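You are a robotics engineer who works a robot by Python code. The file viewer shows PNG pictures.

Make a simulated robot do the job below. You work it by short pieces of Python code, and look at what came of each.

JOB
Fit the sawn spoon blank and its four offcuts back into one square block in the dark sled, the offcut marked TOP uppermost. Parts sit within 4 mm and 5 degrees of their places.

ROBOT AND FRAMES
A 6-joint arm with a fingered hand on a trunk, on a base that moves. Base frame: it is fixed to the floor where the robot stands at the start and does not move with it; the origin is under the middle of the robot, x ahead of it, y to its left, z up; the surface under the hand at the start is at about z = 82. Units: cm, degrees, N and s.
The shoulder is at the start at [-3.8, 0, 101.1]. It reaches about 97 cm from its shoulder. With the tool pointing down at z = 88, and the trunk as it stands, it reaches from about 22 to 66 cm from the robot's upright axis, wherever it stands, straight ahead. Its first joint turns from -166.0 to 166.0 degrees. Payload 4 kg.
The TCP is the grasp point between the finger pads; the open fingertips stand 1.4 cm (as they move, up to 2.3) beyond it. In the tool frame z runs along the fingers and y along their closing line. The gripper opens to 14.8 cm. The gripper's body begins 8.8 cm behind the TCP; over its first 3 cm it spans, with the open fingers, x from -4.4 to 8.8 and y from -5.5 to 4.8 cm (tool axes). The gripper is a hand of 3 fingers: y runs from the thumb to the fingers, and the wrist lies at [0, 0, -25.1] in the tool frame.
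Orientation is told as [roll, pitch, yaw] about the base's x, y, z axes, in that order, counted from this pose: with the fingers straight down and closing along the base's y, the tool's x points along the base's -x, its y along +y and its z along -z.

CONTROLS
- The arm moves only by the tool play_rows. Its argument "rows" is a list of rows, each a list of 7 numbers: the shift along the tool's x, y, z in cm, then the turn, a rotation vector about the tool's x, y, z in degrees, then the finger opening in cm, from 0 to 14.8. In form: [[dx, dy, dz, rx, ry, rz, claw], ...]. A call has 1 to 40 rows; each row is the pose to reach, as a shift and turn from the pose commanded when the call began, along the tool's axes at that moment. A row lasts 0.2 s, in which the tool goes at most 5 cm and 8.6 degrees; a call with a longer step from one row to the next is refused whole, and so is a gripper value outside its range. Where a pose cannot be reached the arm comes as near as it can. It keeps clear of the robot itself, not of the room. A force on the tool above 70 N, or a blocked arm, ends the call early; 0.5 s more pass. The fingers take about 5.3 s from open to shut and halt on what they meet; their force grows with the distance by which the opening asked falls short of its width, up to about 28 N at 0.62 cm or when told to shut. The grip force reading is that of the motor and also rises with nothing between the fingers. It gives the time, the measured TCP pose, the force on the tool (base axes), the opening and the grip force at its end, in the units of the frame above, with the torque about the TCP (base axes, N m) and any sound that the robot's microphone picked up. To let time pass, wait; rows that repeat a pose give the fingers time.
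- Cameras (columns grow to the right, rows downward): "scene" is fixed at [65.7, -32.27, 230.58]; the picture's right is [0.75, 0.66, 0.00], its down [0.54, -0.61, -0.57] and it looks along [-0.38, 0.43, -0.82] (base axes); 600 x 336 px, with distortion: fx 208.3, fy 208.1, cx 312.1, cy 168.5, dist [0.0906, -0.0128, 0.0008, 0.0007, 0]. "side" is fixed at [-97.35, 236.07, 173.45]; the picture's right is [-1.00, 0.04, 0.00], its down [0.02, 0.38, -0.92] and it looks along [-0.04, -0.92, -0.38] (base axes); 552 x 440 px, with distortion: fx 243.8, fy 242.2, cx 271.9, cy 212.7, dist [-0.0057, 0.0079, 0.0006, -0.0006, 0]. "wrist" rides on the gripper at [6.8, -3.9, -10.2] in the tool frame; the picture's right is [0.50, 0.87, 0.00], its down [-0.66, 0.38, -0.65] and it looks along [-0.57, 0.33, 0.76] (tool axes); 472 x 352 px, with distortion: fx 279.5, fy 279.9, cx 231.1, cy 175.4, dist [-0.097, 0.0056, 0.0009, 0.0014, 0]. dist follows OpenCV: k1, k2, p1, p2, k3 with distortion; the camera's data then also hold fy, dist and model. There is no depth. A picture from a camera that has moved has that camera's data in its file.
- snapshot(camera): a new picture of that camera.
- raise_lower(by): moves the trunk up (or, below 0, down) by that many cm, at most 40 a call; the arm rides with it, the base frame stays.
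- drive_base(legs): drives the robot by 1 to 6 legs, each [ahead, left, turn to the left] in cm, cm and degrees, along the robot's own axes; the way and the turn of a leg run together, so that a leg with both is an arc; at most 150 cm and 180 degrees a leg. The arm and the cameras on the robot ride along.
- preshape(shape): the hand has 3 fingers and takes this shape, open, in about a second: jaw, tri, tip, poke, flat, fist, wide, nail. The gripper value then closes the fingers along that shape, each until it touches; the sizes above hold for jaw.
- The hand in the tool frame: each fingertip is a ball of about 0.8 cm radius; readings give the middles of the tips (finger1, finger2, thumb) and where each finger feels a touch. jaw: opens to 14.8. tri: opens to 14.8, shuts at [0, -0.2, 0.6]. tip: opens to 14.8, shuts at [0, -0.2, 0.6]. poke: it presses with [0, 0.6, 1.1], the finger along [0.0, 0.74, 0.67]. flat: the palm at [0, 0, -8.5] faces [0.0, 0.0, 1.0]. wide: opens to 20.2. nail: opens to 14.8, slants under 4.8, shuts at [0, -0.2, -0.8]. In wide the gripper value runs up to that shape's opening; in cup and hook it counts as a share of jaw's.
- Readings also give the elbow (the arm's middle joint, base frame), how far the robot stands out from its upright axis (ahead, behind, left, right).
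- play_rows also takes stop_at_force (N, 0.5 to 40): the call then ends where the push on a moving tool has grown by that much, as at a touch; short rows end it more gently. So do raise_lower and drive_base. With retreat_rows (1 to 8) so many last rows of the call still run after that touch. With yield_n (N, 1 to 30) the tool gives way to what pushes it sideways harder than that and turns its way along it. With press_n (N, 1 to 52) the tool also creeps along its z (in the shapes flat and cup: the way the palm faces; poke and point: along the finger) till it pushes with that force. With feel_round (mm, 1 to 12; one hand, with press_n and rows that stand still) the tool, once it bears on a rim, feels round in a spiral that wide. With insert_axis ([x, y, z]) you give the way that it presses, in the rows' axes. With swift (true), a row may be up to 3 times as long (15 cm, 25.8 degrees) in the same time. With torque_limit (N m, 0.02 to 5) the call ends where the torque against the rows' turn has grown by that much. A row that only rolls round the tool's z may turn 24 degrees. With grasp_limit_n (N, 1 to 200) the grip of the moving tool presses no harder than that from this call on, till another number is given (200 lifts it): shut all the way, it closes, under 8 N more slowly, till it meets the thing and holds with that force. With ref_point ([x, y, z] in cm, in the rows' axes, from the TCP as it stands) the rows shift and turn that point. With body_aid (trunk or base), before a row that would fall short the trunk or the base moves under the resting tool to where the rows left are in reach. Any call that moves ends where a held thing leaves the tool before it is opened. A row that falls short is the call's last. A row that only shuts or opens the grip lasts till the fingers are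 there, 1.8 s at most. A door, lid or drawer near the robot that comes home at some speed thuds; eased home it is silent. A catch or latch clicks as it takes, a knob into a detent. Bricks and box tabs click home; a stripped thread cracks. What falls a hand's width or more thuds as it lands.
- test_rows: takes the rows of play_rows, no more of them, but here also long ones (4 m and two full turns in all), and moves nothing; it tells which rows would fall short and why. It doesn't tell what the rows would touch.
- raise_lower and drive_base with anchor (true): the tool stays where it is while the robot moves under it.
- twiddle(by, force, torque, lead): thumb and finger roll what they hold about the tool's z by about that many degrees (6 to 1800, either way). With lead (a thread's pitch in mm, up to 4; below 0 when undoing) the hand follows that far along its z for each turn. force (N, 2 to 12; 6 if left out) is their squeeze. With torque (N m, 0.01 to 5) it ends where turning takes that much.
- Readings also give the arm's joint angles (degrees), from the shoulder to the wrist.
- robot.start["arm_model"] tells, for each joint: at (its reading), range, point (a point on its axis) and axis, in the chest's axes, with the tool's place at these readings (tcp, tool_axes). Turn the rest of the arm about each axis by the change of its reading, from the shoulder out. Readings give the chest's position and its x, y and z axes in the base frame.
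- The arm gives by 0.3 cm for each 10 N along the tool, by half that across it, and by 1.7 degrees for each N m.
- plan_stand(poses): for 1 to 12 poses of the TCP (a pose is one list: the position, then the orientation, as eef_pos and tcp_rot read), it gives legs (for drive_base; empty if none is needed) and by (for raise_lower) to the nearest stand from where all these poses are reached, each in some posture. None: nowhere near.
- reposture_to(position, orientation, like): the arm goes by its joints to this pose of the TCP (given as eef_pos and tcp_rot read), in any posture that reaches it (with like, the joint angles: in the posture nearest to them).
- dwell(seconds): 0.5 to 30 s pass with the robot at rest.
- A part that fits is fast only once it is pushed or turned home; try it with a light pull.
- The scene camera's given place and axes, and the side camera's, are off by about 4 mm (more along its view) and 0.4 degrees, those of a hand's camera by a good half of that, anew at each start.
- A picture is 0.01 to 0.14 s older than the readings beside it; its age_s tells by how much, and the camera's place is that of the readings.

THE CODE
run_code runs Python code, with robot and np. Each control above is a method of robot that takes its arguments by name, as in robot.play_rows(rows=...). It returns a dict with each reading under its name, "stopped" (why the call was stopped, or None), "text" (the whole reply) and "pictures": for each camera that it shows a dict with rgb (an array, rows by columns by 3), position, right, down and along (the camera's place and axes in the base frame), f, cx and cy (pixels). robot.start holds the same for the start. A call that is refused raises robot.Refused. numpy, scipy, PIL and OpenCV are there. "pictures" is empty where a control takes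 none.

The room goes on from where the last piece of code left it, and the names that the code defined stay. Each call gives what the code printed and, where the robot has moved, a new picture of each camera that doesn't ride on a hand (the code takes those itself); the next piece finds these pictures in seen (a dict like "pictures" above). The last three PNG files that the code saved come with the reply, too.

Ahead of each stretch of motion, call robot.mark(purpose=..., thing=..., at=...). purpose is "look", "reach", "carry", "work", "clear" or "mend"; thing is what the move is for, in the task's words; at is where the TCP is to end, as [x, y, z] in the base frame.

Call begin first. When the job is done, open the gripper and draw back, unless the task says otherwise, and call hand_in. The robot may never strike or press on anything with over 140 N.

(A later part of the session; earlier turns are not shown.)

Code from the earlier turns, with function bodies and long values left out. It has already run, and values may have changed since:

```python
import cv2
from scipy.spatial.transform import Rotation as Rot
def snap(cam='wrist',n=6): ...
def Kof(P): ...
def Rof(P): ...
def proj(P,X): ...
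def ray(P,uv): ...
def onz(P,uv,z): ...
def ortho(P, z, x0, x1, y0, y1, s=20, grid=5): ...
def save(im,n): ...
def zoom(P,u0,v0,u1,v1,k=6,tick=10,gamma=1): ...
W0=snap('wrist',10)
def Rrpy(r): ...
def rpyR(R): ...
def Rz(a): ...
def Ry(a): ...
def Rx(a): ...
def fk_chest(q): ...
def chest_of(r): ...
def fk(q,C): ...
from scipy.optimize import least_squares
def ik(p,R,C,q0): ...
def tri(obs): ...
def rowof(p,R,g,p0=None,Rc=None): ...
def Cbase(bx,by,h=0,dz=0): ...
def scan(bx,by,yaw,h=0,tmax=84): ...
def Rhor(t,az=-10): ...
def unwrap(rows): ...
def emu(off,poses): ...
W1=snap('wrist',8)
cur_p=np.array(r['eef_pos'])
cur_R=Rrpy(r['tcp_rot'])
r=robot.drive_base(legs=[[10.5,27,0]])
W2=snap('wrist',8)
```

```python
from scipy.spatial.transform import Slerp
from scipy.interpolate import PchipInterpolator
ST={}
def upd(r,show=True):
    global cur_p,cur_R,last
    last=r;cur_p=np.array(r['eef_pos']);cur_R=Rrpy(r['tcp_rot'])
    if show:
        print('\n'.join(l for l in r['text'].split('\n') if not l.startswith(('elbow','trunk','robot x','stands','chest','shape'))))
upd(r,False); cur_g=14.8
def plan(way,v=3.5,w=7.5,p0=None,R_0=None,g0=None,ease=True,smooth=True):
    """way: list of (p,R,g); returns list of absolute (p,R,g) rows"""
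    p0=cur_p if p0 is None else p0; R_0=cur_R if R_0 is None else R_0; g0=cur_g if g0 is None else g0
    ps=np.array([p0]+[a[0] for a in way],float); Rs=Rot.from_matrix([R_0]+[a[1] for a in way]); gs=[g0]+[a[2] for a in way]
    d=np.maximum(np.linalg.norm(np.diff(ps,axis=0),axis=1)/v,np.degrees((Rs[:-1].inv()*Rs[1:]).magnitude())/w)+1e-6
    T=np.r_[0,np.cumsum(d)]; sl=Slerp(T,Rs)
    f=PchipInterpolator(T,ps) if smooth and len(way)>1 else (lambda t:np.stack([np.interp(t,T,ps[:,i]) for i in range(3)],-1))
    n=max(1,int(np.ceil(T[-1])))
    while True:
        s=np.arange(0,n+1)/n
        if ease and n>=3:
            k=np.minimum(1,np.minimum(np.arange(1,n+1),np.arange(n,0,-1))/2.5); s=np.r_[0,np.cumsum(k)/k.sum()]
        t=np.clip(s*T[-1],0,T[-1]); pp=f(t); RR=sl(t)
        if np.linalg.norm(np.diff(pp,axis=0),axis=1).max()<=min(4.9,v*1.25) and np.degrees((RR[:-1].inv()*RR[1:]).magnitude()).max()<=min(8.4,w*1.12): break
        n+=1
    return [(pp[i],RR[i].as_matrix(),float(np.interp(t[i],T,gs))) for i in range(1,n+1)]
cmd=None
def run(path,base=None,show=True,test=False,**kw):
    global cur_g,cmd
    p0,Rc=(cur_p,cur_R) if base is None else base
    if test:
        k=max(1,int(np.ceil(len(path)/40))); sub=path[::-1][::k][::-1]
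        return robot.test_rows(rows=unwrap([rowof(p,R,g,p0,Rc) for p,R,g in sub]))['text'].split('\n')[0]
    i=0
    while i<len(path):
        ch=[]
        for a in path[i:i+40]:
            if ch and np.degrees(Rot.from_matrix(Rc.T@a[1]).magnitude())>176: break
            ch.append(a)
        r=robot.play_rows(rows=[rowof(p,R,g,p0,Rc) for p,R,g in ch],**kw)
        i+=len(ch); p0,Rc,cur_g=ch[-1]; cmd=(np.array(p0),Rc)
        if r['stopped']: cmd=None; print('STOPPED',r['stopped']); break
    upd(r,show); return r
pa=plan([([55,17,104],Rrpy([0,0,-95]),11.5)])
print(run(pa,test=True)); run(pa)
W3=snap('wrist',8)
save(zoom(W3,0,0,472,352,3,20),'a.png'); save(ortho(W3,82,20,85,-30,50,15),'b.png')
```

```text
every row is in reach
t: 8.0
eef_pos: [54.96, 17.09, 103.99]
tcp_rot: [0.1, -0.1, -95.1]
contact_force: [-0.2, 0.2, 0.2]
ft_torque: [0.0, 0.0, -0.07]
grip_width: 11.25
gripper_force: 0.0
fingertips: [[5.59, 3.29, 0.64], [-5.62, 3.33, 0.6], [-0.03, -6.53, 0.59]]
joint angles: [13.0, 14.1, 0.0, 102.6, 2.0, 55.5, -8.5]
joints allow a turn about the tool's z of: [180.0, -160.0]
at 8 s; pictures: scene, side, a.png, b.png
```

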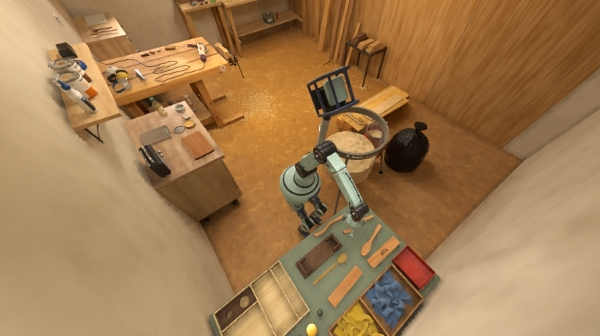

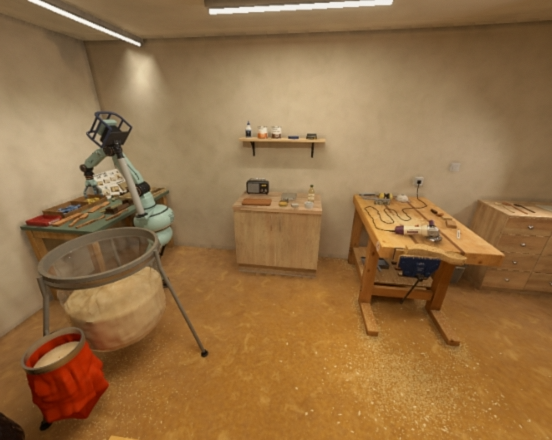

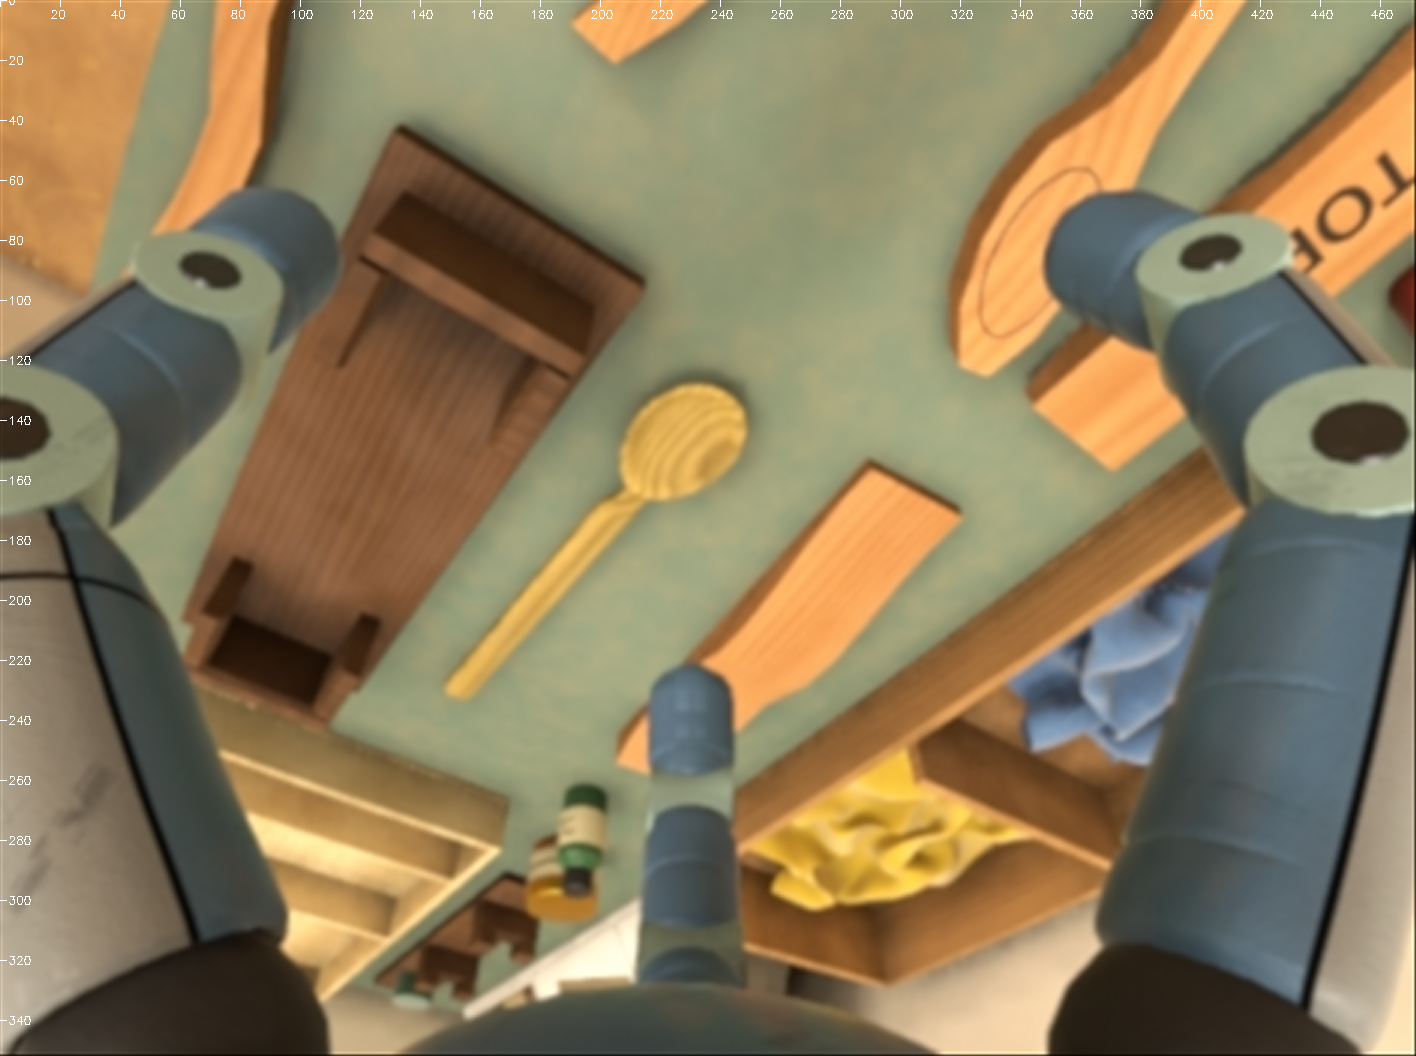

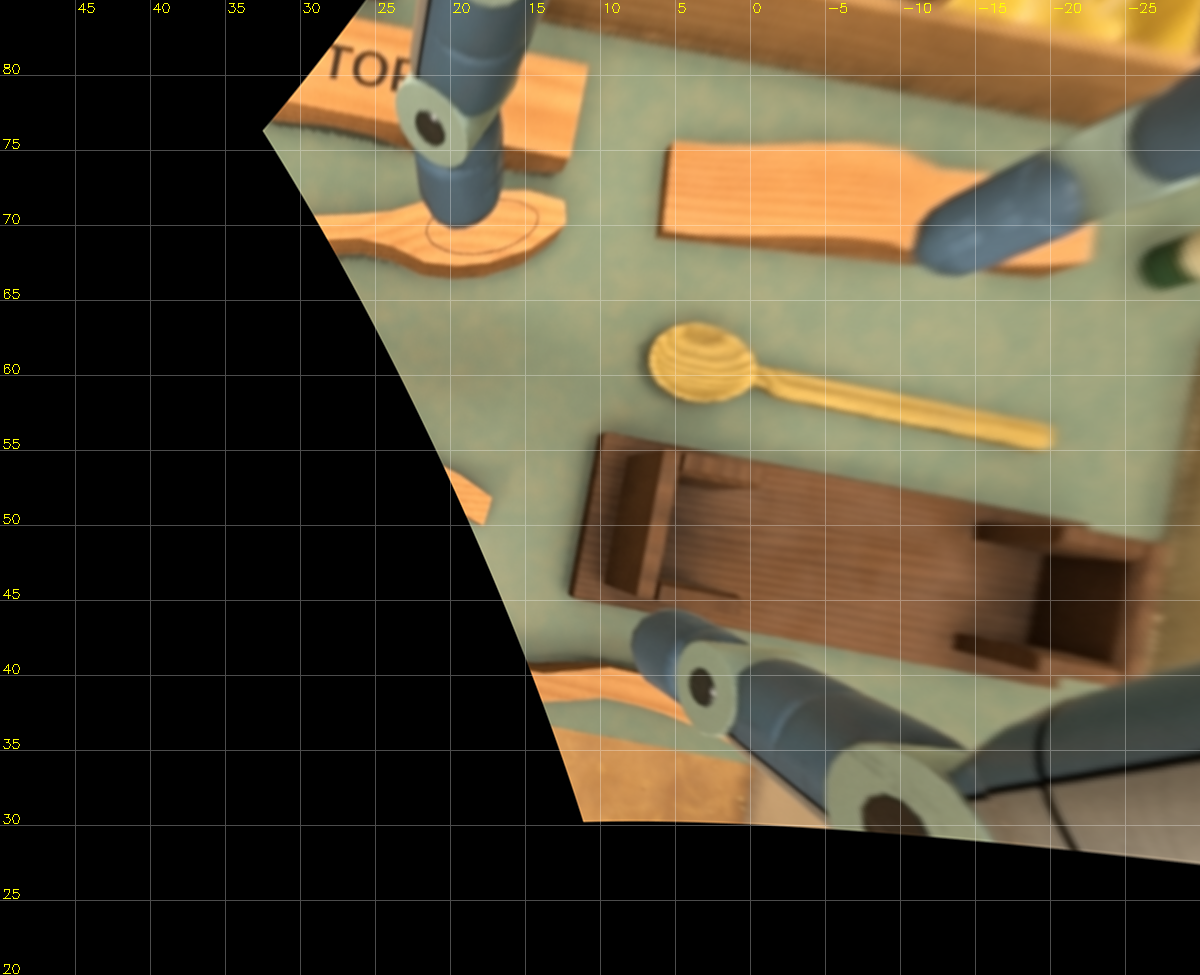

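```python
save(zoom(W3,100,30,230,165,9,gamma=.6),'a.png'); save(zoom(W3,50,170,140,255,12,gamma=.6),'b.png'); save(zoom(W0,125,85,230,180,11,gamma=.6),'c.png')
```

```text
at 8 s; pictures: a.png, b.png, c.png
```

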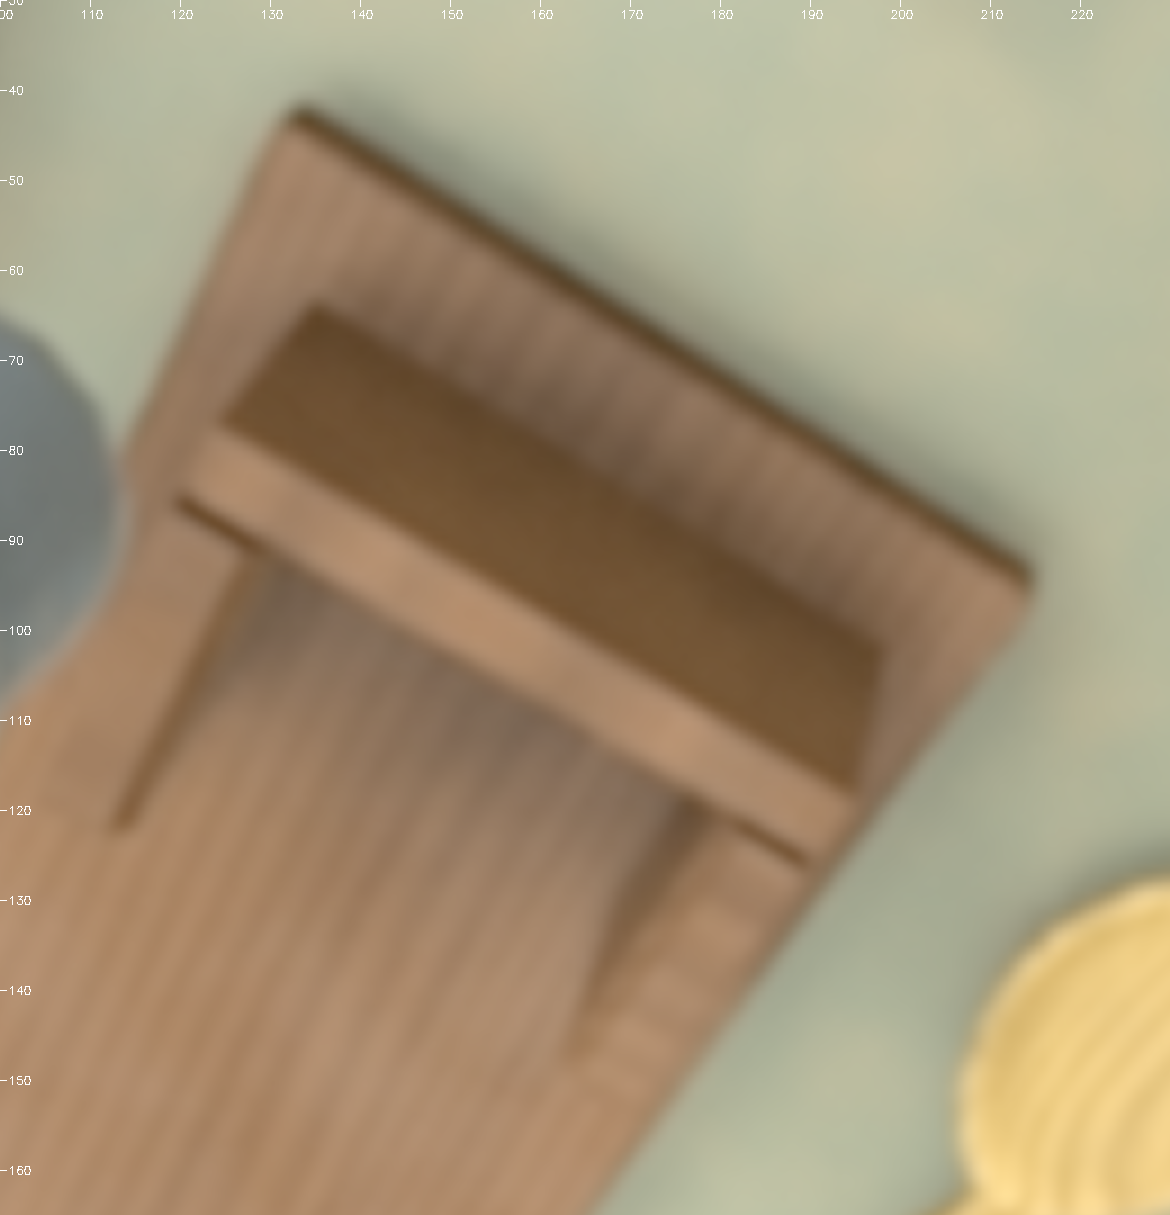

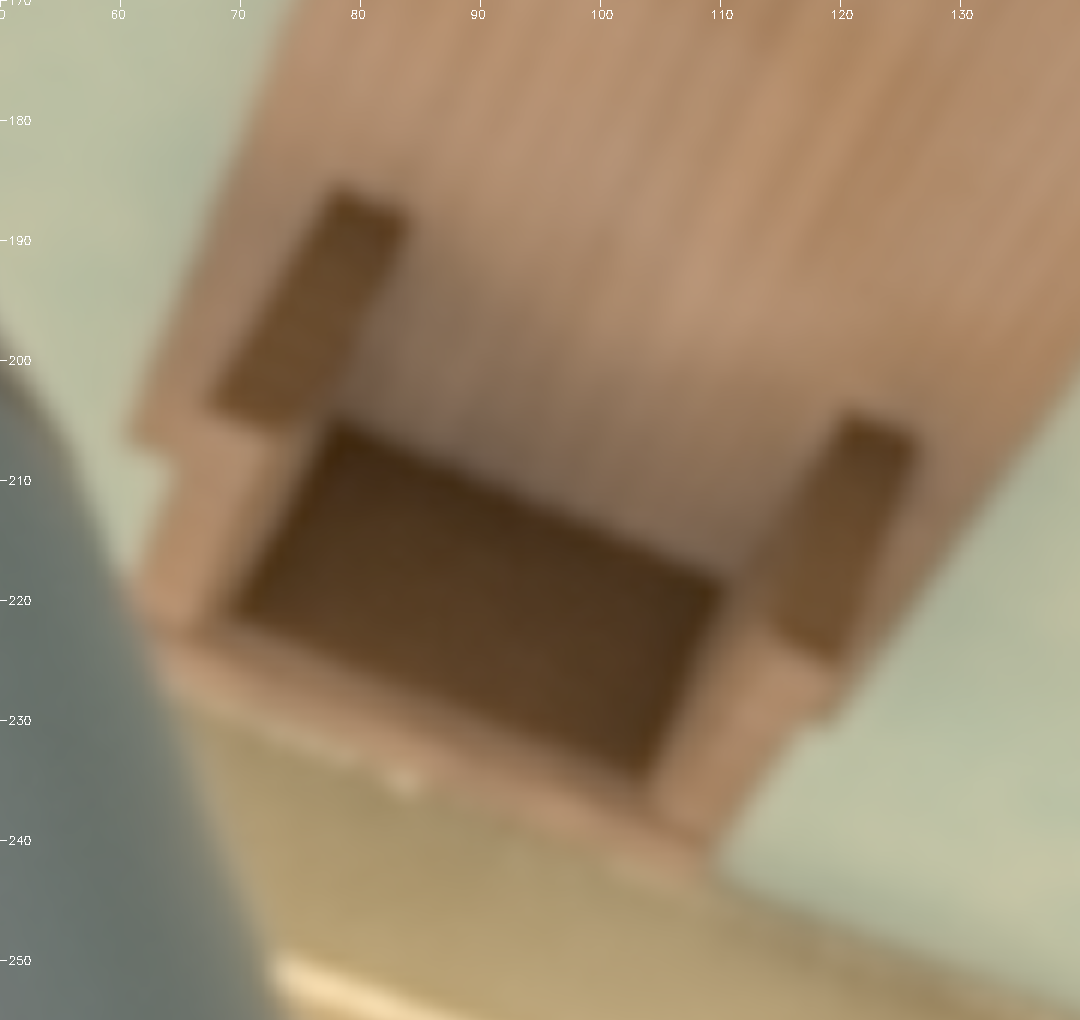

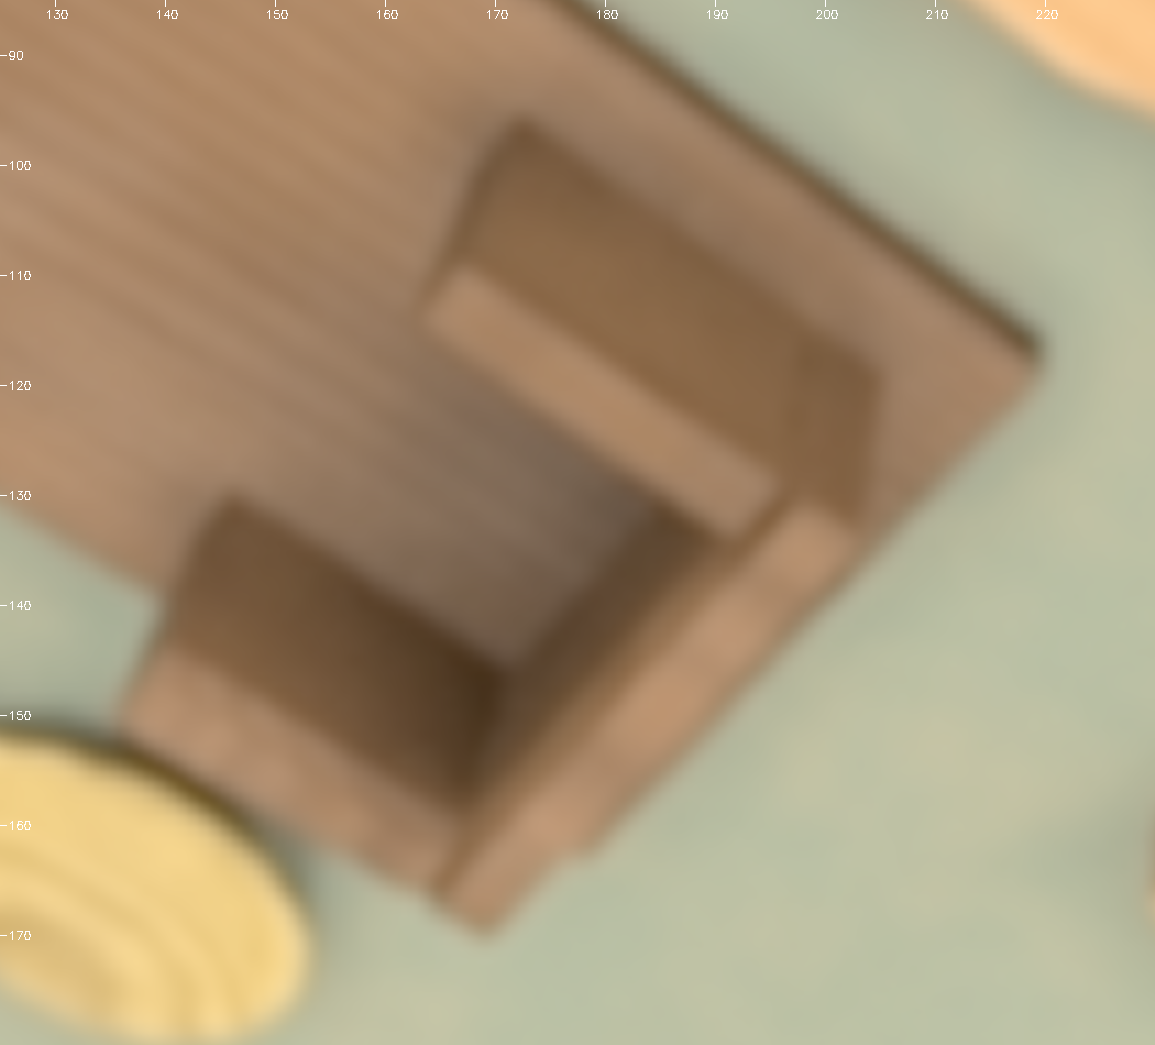

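```python
save(np.vstack([zoom(W0,0,0,100,55,11,gamma=.6),zoom(W1,10,0,110,55,11,gamma=.6)]),'a.png'); save(zoom(W3,195,140,335,270,9),'b.png'); save(zoom(W1,130,55,240,190,9,gamma=.6),'c.png')
```

```text
at 8 s; pictures: a.png, b.png, c.png
```

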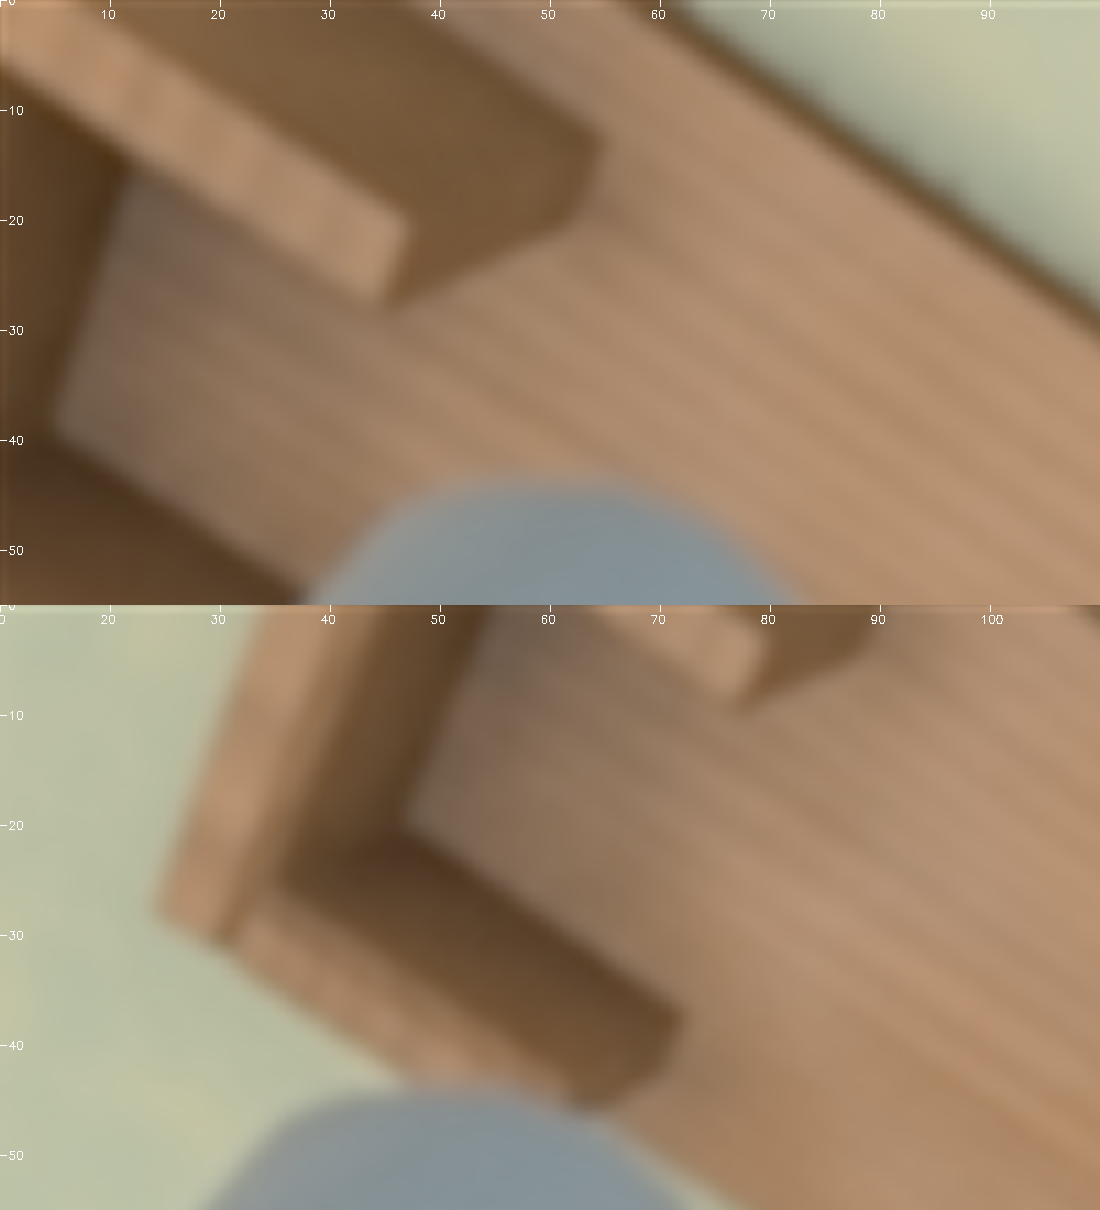

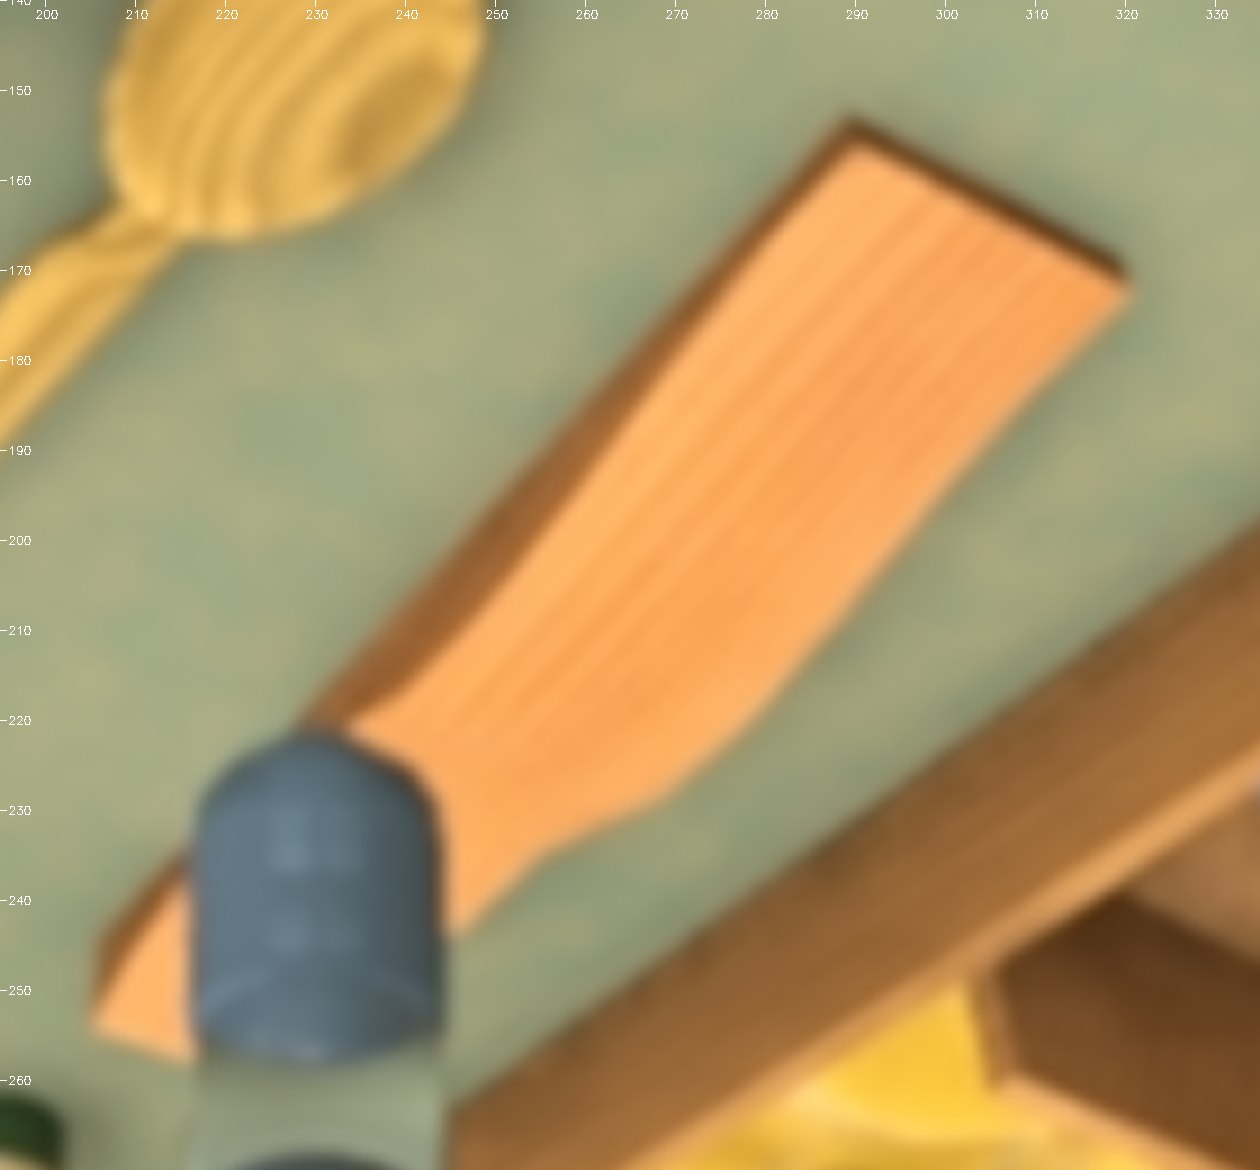

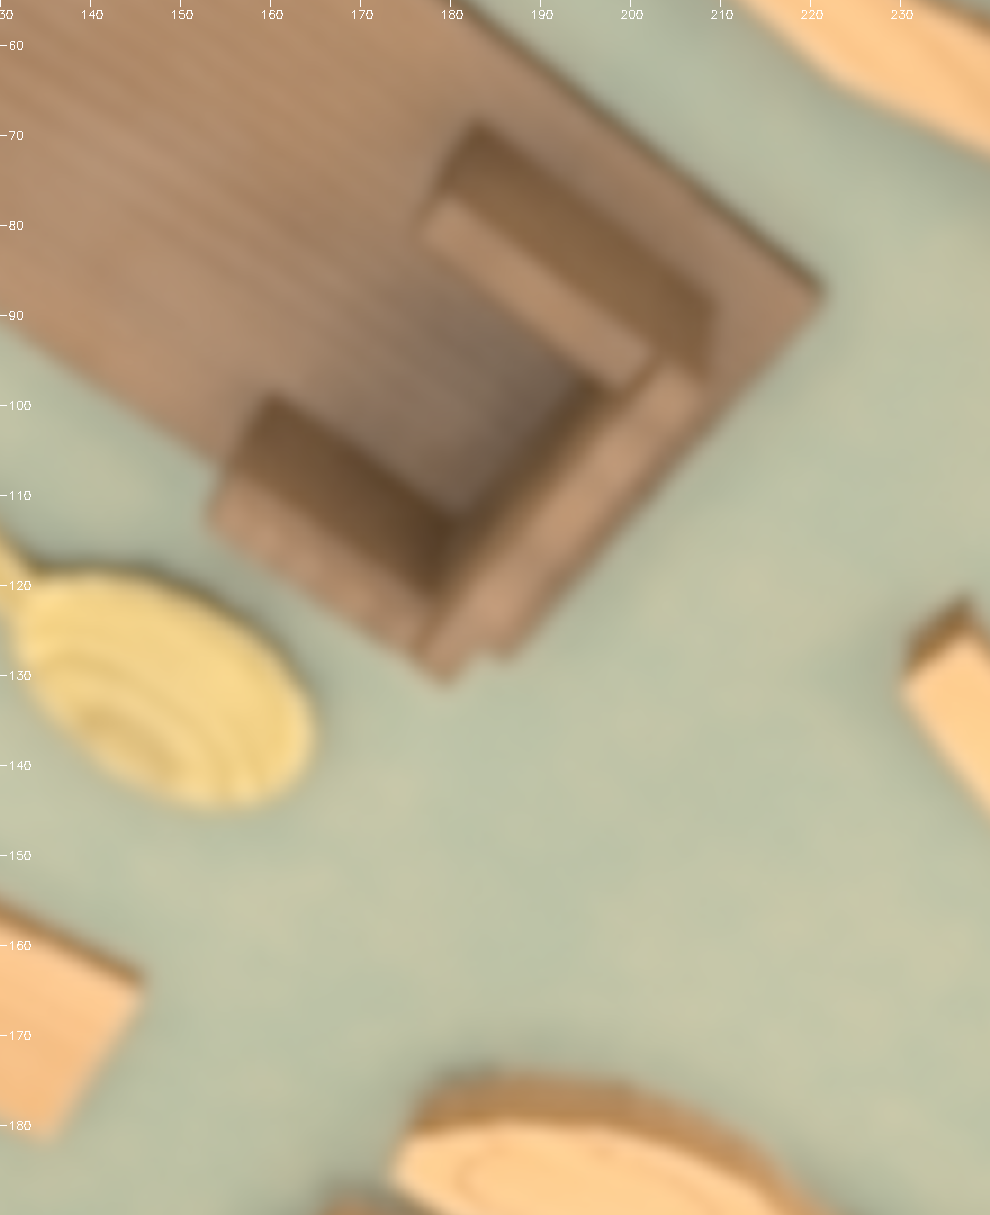

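```python
VIEWS={'W0':W0,'W1':W1,'W2':W2,'W3':W3}
OBS=[('W3','-bw,bl,zb',131.4,43.3),('W3','-bw,bl,z0',133.3,41.2),('W3','bw,bl,zb',215.2,95.8),('W3','bw,bl,z0',215.2,92.8),
('W3','-ow,ol,zb',135,63.7),('W3','ow,ol,zb',198.2,102.8),('W3','-ow,ol,zt',124,76.7),('W3','ow,ol,zt',195.2,118.9),('W3','-ow,il+c,zt',120,84.8),('W3','ow,il+c,zt',190.2,125.6),('W3','-iw-c,vc,zt',112,121.7),
('W3','-ow,-vc,zb',77.75,185),('W3','-iw,-vc,zb',84.4,187.7),('W3','-ow,-vc,zt',66.9,204),('W3','iw,-vc,zb',120.4,204),('W3','ow,-vc,zb',126.7,206.4),('W3','ow,-vc,zt',119.6,225.7),
('W3','-iw,-il,zb',77.5,204.6),('W3','iw,-il,zb',110.6,218.3),('W3','-iw,-il,zt-ch',69,221.3),('W3','iw,-il,zt-ch',103.8,235.8),('W3','-bw,-bl,zb',60.4,206.9),('W3','bw,-bl,zb',119.3,231.2),('W3','ow,-ol,zt',107.9,243.7),
('W0','-bw,bl,zb',220,118.2),('W0','-ow,vc,zb',172.3,95.6),('W0','-ow,vc,zt',167.3,108.8),('W0','-ow,ol,zb',205.4,118.8),('W0','-ow,ol,zt',203.2,133.8),('W0','iw,vc,zb',146.1,129.5),('W0','iw,il,zb',171.2,145.7),('W0','ow,vc,zt',135.2,150.6),('W0','ow,ol,zt',169.4,170.9),('W0','bw,bl,zb',178.6,163.2),
('W0','-ow,-vc,zb',55.2,12.5),('W0','-iw,-vc,zb',52,20.7),('W0','-ow,-vc,zt',37.3,20),('W0','iw,-il,zb',4.7,38.9),
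('W1','iw,-il,zb',46.6,20.3),('W1','iw,-vc,zb',72.5,37),('W1','ow,-ol,zt',23.6,27.9),('W1','-bw,bl,zb',222,88.1),('W1','-ow,vc,zb',182.9,68.2),('W1','iw,vc,zb',160.2,98.6),('W1','ow,ol,zt',179.7,131.7),('W1','bw,bl,zb',186.4,128.6)]
SP0=dict(cx=47.5,cy=-4.5,yaw=-10,z0=82,zb=82.6,zt=86.5,bw=5.4,bl=15.9,iw=3.2,il=13.2,t=1.2,vc=8,c=.4,ch=.4)
def corr(P,m,e=np.zeros(6)):
    Q=dict(P);R=Rof(P)
    Q['position']=P['position']+R.T@m[:3]+e[:3]
    R2=Rot.from_rotvec(m[3:],degrees=True).as_matrix()@R@Rot.from_rotvec(e[3:],degrees=True).as_matrix()
    Q['right'],Q['down'],Q['along']=R2; return Q
def sledpt(sp,expr):
    d=dict(sp);d['ow']=d['iw']+d['t'];d['ol']=d['il']+d['t']
    u=np.array(eval(expr,{},d),float); return Rz(sp['yaw'])@u+[sp['cx'],sp['cy'],0]
def fit_sled():
    global SP,MNT,EV
    keys=list(SP0);vn=sorted({o[0] for o in OBS})
    def un(x):
        return dict(zip(keys,x[:len(keys)])),x[len(keys):len(keys)+6],{v:x[len(keys)+6+6*i:len(keys)+12+6*i] for i,v in enumerate(vn)}
    def f(x):
        sp,m,ev=un(x);Q={v:corr(VIEWS[v],m,ev[v]) for v in vn}
        res=[(proj(Q[v],sledpt(sp,e))-[a,b])/.4 for v,e,a,b in OBS]
        return np.r_[np.ravel(res),m[:3]/.2,m[3:]/.2,np.ravel([np.r_[ev[v][:3]/.04,ev[v][3:]/.07] for v in vn])]
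    s=least_squares(f,np.r_[list(SP0.values()),np.zeros(6+6*len(vn))],loss='soft_l1')
    SP,MNT,EV=un(s.x);sd=np.sqrt(np.diag(np.linalg.inv(s.jac.T@s.jac)))
    print({k:(round(float(v),2),round(float(e),2)) for (k,v),e in zip(SP.items(),sd)});print('mount',MNT,sd[len(keys):len(keys)+6]);print(EV)
    rr=s.fun[:2*len(OBS)].reshape(-1,2)*.4;print('rms',rr.std(),[(o[:2],e.round(1)) for o,e in zip(OBS,rr) if np.abs(e).max()>.9])
fit_sled()
print(onz(corr(W3,MNT,EV['W3']),[[289.3,152.5],[320.3,169]],SP['z0']), onz(corr(W1,MNT,EV['W1']),[[146,162.7]],SP['z0']),onz(corr(W3,MNT,EV['W3']),[[206.3,243.5],[228,218]],SP['z0']))
```

```text
{'cx': (47.82, 0.08), 'cy': (-4.74, 0.1), 'yaw': (-10.68, 0.21), 'z0': (81.93, 0.4), 'zb': (82.88, 0.37), 'zt': (87.02, 0.34), 'bw': (5.45, 0.06), 'bl': (16.12, 0.13), 'iw': (3.05, 0.03), 'il': (13.22, 0.1), 't': (1.16, 0.03), 'vc': (8.62, 0.07), 'c': (0.18, 0.05), 'ch': (0.36, 0.08)}
mount [ 0.09  0.01  0.01  0.04 -0.03  0.01] [0.13 0.17 0.18 0.12 0.15 0.17]
{'W0': array([-0.03,  0.01,  0.  , -0.03, -0.11, -0.  ]), 'W1': array([ 0.03, -0.01, -0.  ,  0.01,  0.09,  0.04]), 'W3': array([ 0.  , -0.  ,  0.  ,  0.01, -0.02, -0.04])}
rms 0.4305020695602157 [(('W3', 'ow,ol,zb'), array([ 0.1, -0.9])), (('W3', '-iw-c,vc,zt'), array([0.5, 0.9])), (('W0', '-bw,bl,zb'), array([0. , 1.6])), (('W0', 'bw,bl,zb'), array([-0.2,  0.9])), (('W1', '-bw,bl,zb'), array([-0.5,  1.3]))]
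[[69.31  6.26 81.93]
 [75.28  5.65 81.93]] [[69.    5.92 81.93]] [[ 66.63 -19.2   81.93]
 [ 67.29 -10.45  81.93]]
at 8 s; pictures: none, as the robot has not moved
```

```python
run(plan([([68,3,95],Rrpy([0,0,-95.8]),11.25)]),base=cmd)
W4=snap('wrist',8); VIEWS['W4']=W4
save(zoom(W4,0,0,472,352,3,20),'a.png'); save(ortho(corr(W4,MNT),82,60,82,-26,10,35,grid=2),'b.png')
```

```text
t: 10.0
eef_pos: [67.85, 3.07, 95.03]
tcp_rot: [-0.4, 0.0, -96.2]
contact_force: [0.6, -0.3, 0.6]
ft_torque: [0.01, -0.03, 0.02]
grip_width: 11.33
gripper_force: 0.0
fingertips: [[5.59, 3.29, 0.64], [-5.62, 3.33, 0.6], [-0.03, -6.53, 0.59]]
joint angles: [22.7, 45.0, 0.0, 64.1, 3.2, 64.1, -17.5]
joints allow a turn about the tool's z of: [190.0, -150.0]
at 10 s; pictures: scene, side, a.png, b.png
```

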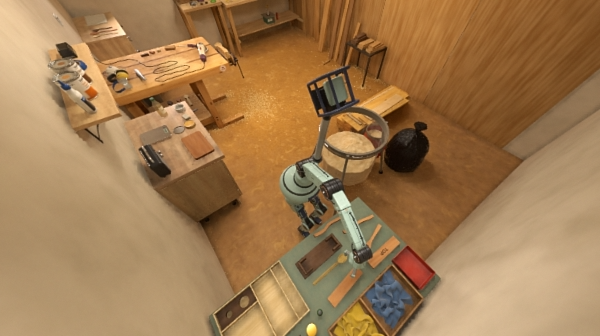

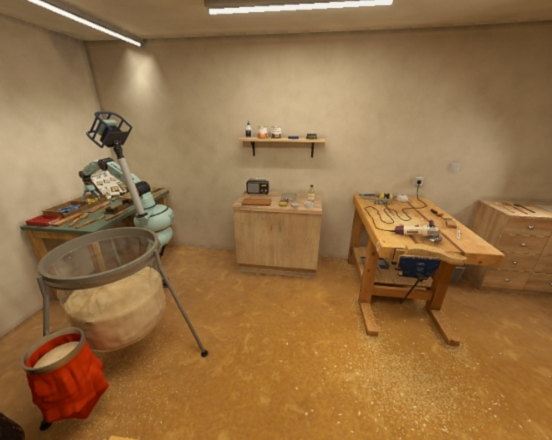

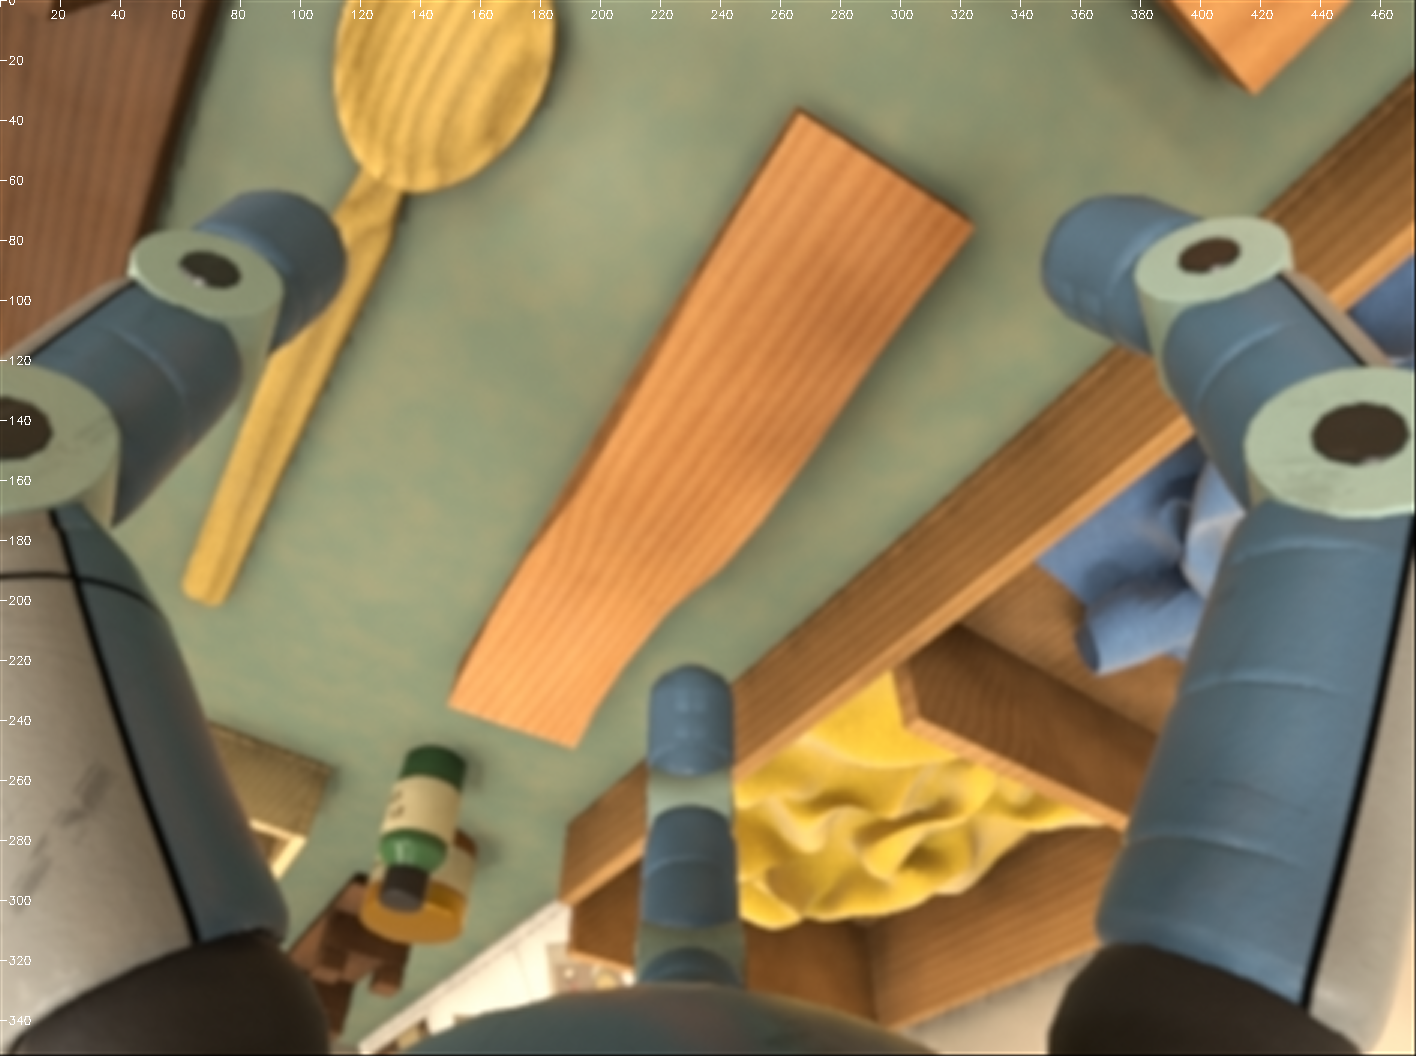

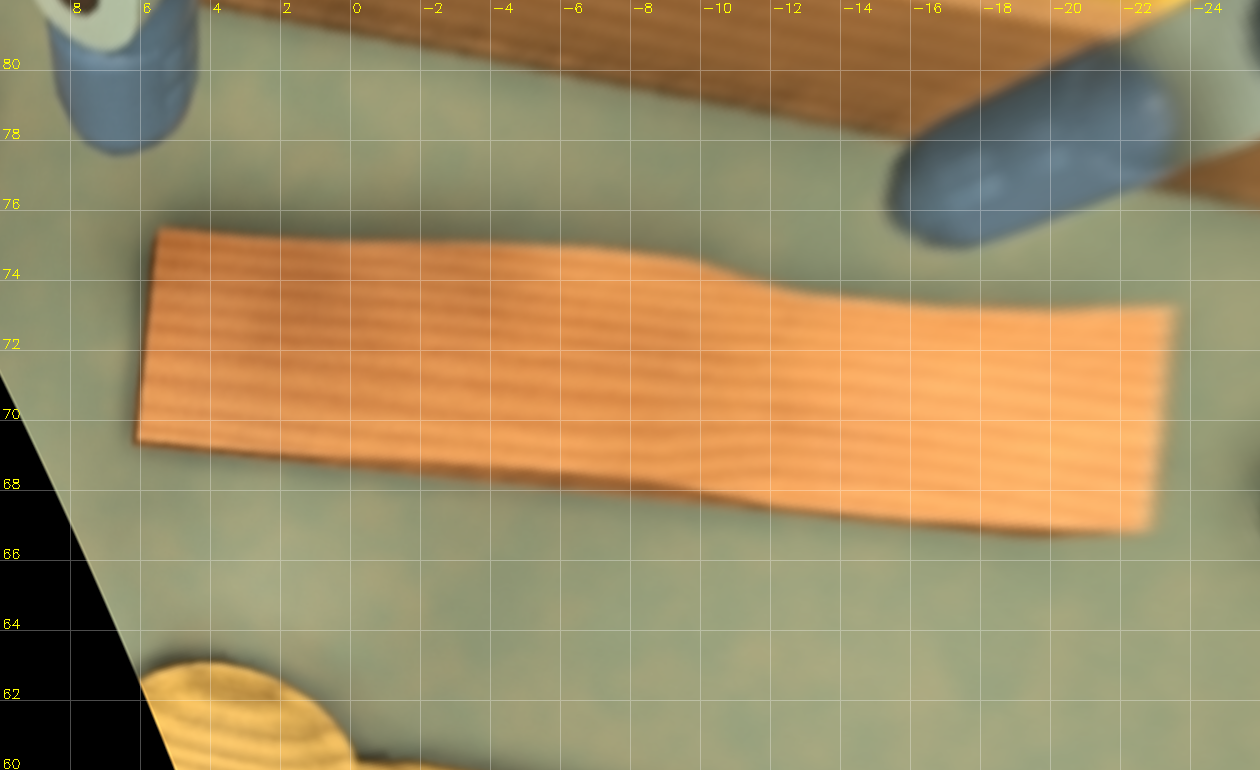

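```python
KS=np.array([0,1.5,3,5.5,8,9.5,11,13,16,19,22,26.])
SH=dict(L=np.array([26.]),W=np.array([5.8]),H=np.array([5.2]),k=np.array([.05]),
  lo=np.array([2.2,1.75,1.4,1.1,1.15,1.5,2.0,2.4,2.1,1.5,.95,.7]),T=np.full(12,2.0),
  p=np.array([.8,1.7,2.15,2.4,2.15,1.6,1.05,.8,.85,1.0,1.1,1.25]))
def prof(sh,v):
    s=(np.asarray(v)/sh['L'][0]+.5)*26
    f=PchipInterpolator(KS,np.c_[sh['lo'],sh['lo']+sh['T'],sh['p']])(np.clip(s,0,26)); return f[...,0],f[...,1],f[...,2]
def bounds(sh,n,v):
    lo,hi,p=prof(sh,v);h=sh['W'][0]/2+0*lo;k=sh['k'][0]
    return {'bot':(-h,h,0*lo,lo),'top':(-h,h,hi,sh['H'][0]+0*lo),'blank':(-p,p,lo,hi),'A':(p+k,h,lo,hi),'B':(-h,-p-k,lo,hi)}[n]
def surf(sh,n,abc):
    v=(abc[:,1]-.5)*sh['L'][0];u0,u1,w0,w1=bounds(sh,n,v)
    return np.c_[u0+(u1-u0)*abc[:,0],v,w0+(w1-w0)*abc[:,2]]
def edge_samples(n):
    E=[];D=[];I=[];k=0
    for a in (0,1):
        for c in (0,1):
            for b in np.linspace(.012,.988,52): E.append([a,b,c]);D.append([0,1,0]);I.append(k)
            k+=1
    for b in (0,1):
        for c in (0,1):
            for a in (np.linspace(.08,.92,11) if n in('bot','top') else np.linspace(.25,.75,4)): E.append([a,b,c]);D.append([1,0,0]);I.append(k)
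            k+=1
        for a in (0,1):
            for c in np.linspace(.25,.75,4): E.append([a,b,c]);D.append([0,0,1]);I.append(k)
            k+=1
    return np.array(E,float),np.array(D,float),np.array(I)
ES={n:edge_samples(n) for n in ('bot','top','blank','A','B')}
def tf(T,X): return X@T[1].T+T[0]
def itf(T,X): return (X-T[0])@T[1]
def inside(sh,n,T,X,eps=.015):
    x=itf(T,X);u0,u1,w0,w1=bounds(sh,n,x[...,1])
    return (np.abs(x[...,1])<sh['L'][0]/2-eps)&(x[...,0]>u0+eps)&(x[...,0]<u1-eps)&(x[...,2]>w0+eps)&(x[...,2]<w1-eps)
def Tsled(sp): return (np.array([sp['cx'],sp['cy'],0.]),Rz(sp['yaw']))
def in_sled(sp,X,eps=.015):
    x=itf(Tsled(sp),X);u=np.abs(x[...,0]);v=np.abs(x[...,1]);z=x[...,2]
    fl=np.clip((z-(sp['zt']-sp['ch']))/sp['ch'],0,1)*sp['c']
    base=(u<sp['bw']-eps)&(v<sp['bl']-eps)&(z<sp['zb']-eps)
    wall=(z<sp['zt']-eps)&(u<sp['iw']+sp['t']-eps)&(v<sp['il']+sp['t']-eps)&(v>sp['vc']+eps)&((u>sp['iw']+fl+eps)|(v>sp['il']+fl+eps))
    return base|wall
TS=np.r_[np.arange(.05,1,.05),np.arange(1,14,.15)]
def visible(P,X,state,sh,sp):
    d=P['position']-X;d/=np.linalg.norm(d,axis=1,keepdims=True)
    Y=X[:,None]+d[:,None]*TS[None,:,None]
    hid=in_sled(sp,Y).any(1)
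    for n,T in state.items(): hid|=inside(sh,n,T,Y).any(1)
    return ~hid
def handmask(P):
    if 'mask' in P: return P['mask']
    im=cv2.GaussianBlur(P['rgb'],(0,0),1)
    m=((im[...,2]>im[...,0]+6)&(im[...,2]>im[...,1]-8)).astype(np.uint8)
    m=cv2.morphologyEx(m,cv2.MORPH_OPEN,np.ones((3,3)))
    m=cv2.dilate(m,cv2.getStructuringElement(cv2.MORPH_ELLIPSE,(9,9)))
    P['mask']=m;return m
def sled_edges():
    L=[]
    for su in ('','-'):
        for z in ('zb','z0'): L.append((f'{su}bw,-bl,{z}',f'{su}bw,bl,{z}',24));L.append((f'-bw,{su}bl,{z}',f'bw,{su}bl,{z}',10))
        for z in ('zb','zt'): L.append((f'-ow,{su}ol,{z}',f'ow,{su}ol,{z}',10))
        L.append((f'-iw,{su}il,zb',f'iw,{su}il,zb',10))
        for sv in ('','-'):
            for z in ('zb','zt'): L.append((f'{su}ow,{sv}vc,{z}',f'{su}ow,{sv}il,{z}',7))
            L.append((f'{su}iw,{sv}vc,zb',f'{su}iw,{sv}il,zb',7))
            L.append((f'{su}iw,{sv}vc,zb',f'{su}iw,{sv}vc,zt-ch',5));L.append((f'{su}ow,{sv}vc,zb',f'{su}ow,{sv}vc,zt',5));L.append((f'{su}ow,{sv}ol,zb',f'{su}ow,{sv}ol,zt',5))
            L.append((f'{su}iw,{sv}vc,zb',f'{su}ow,{sv}vc,zb',2))
    return L
SE=sled_edges(); SEc=compile('['+','.join(f'(({a}),({b}))' for a,b,_ in SE)+']','s','eval')
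SEi=np.concatenate([[i]*n for i,(_,_,n) in enumerate(SE)]); SEt=np.concatenate([(np.arange(n)+1)/(n+1) for _,_,n in SE])
def sled_pts(sp,dt=0):
    d=dict(sp);d['ow']=d['iw']+d['t'];d['ol']=d['il']+d['t']
    e=np.array(eval(SEc,{},d));t=(SEt+dt)[:,None]
    return tf(Tsled(sp),e[SEi,0]*(1-t)+e[SEi,1]*t)
def overlay(P,state,box=(0,0,472,352),k=3,gamma=1,sled=True):
    im=zoom(P,*box,k,20,gamma)
    sets=[(tf(T,surf(SH,n,ES[n][0])),(0,0,255)) for n,T in state.items()]+([(sled_pts(SP),(0,255,255))] if sled else [])
    for X,col in sets:
        for u,v in proj(P,X[visible(P,X,state,SH,SP)]):
            if abs(u)<2000: cv2.circle(im,(int(round((u-box[0])*k)),int(round((v-box[1])*k))),1 if k<5 else 2,col,-1)
    return im
def place(R,pl,pw): return (np.array(pw,float)-R@np.array(pl,float),R)
PO={'bot0':place(Rz(-5.8),[0,0,0],[70.85,-7.1,82]),
    'A0':place(Rz(-9.5)@Ry(-90),[2.9,-13,3.2],[37.3,2.0,84.1]),
    'B0':place(Rz(-16.5)@Ry(-90),[-2.9,-13,3.2],[51.1,17.8,82]),
    'blank0':place(Rz(4)@Rx(1.2),[0,-13,2.2],[69.5,13.6,83.1]),
    'top0':place(Rz(-10.5)@Rx(1.2),[0,0,5.2],[78.2,25.5,84.25])}
st0={n[:-1]:T for n,T in PO.items()}
save(overlay(corr(W0,MNT),st0,(40,0,330,290),4.5),'a.png');save(overlay(corr(W3,MNT),st0),'b.png');save(overlay(corr(W2,MNT),st0,(40,0,260,200),6),'c.png')
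```

```text
at 10 s; pictures: a.png, b.png, c.png
```

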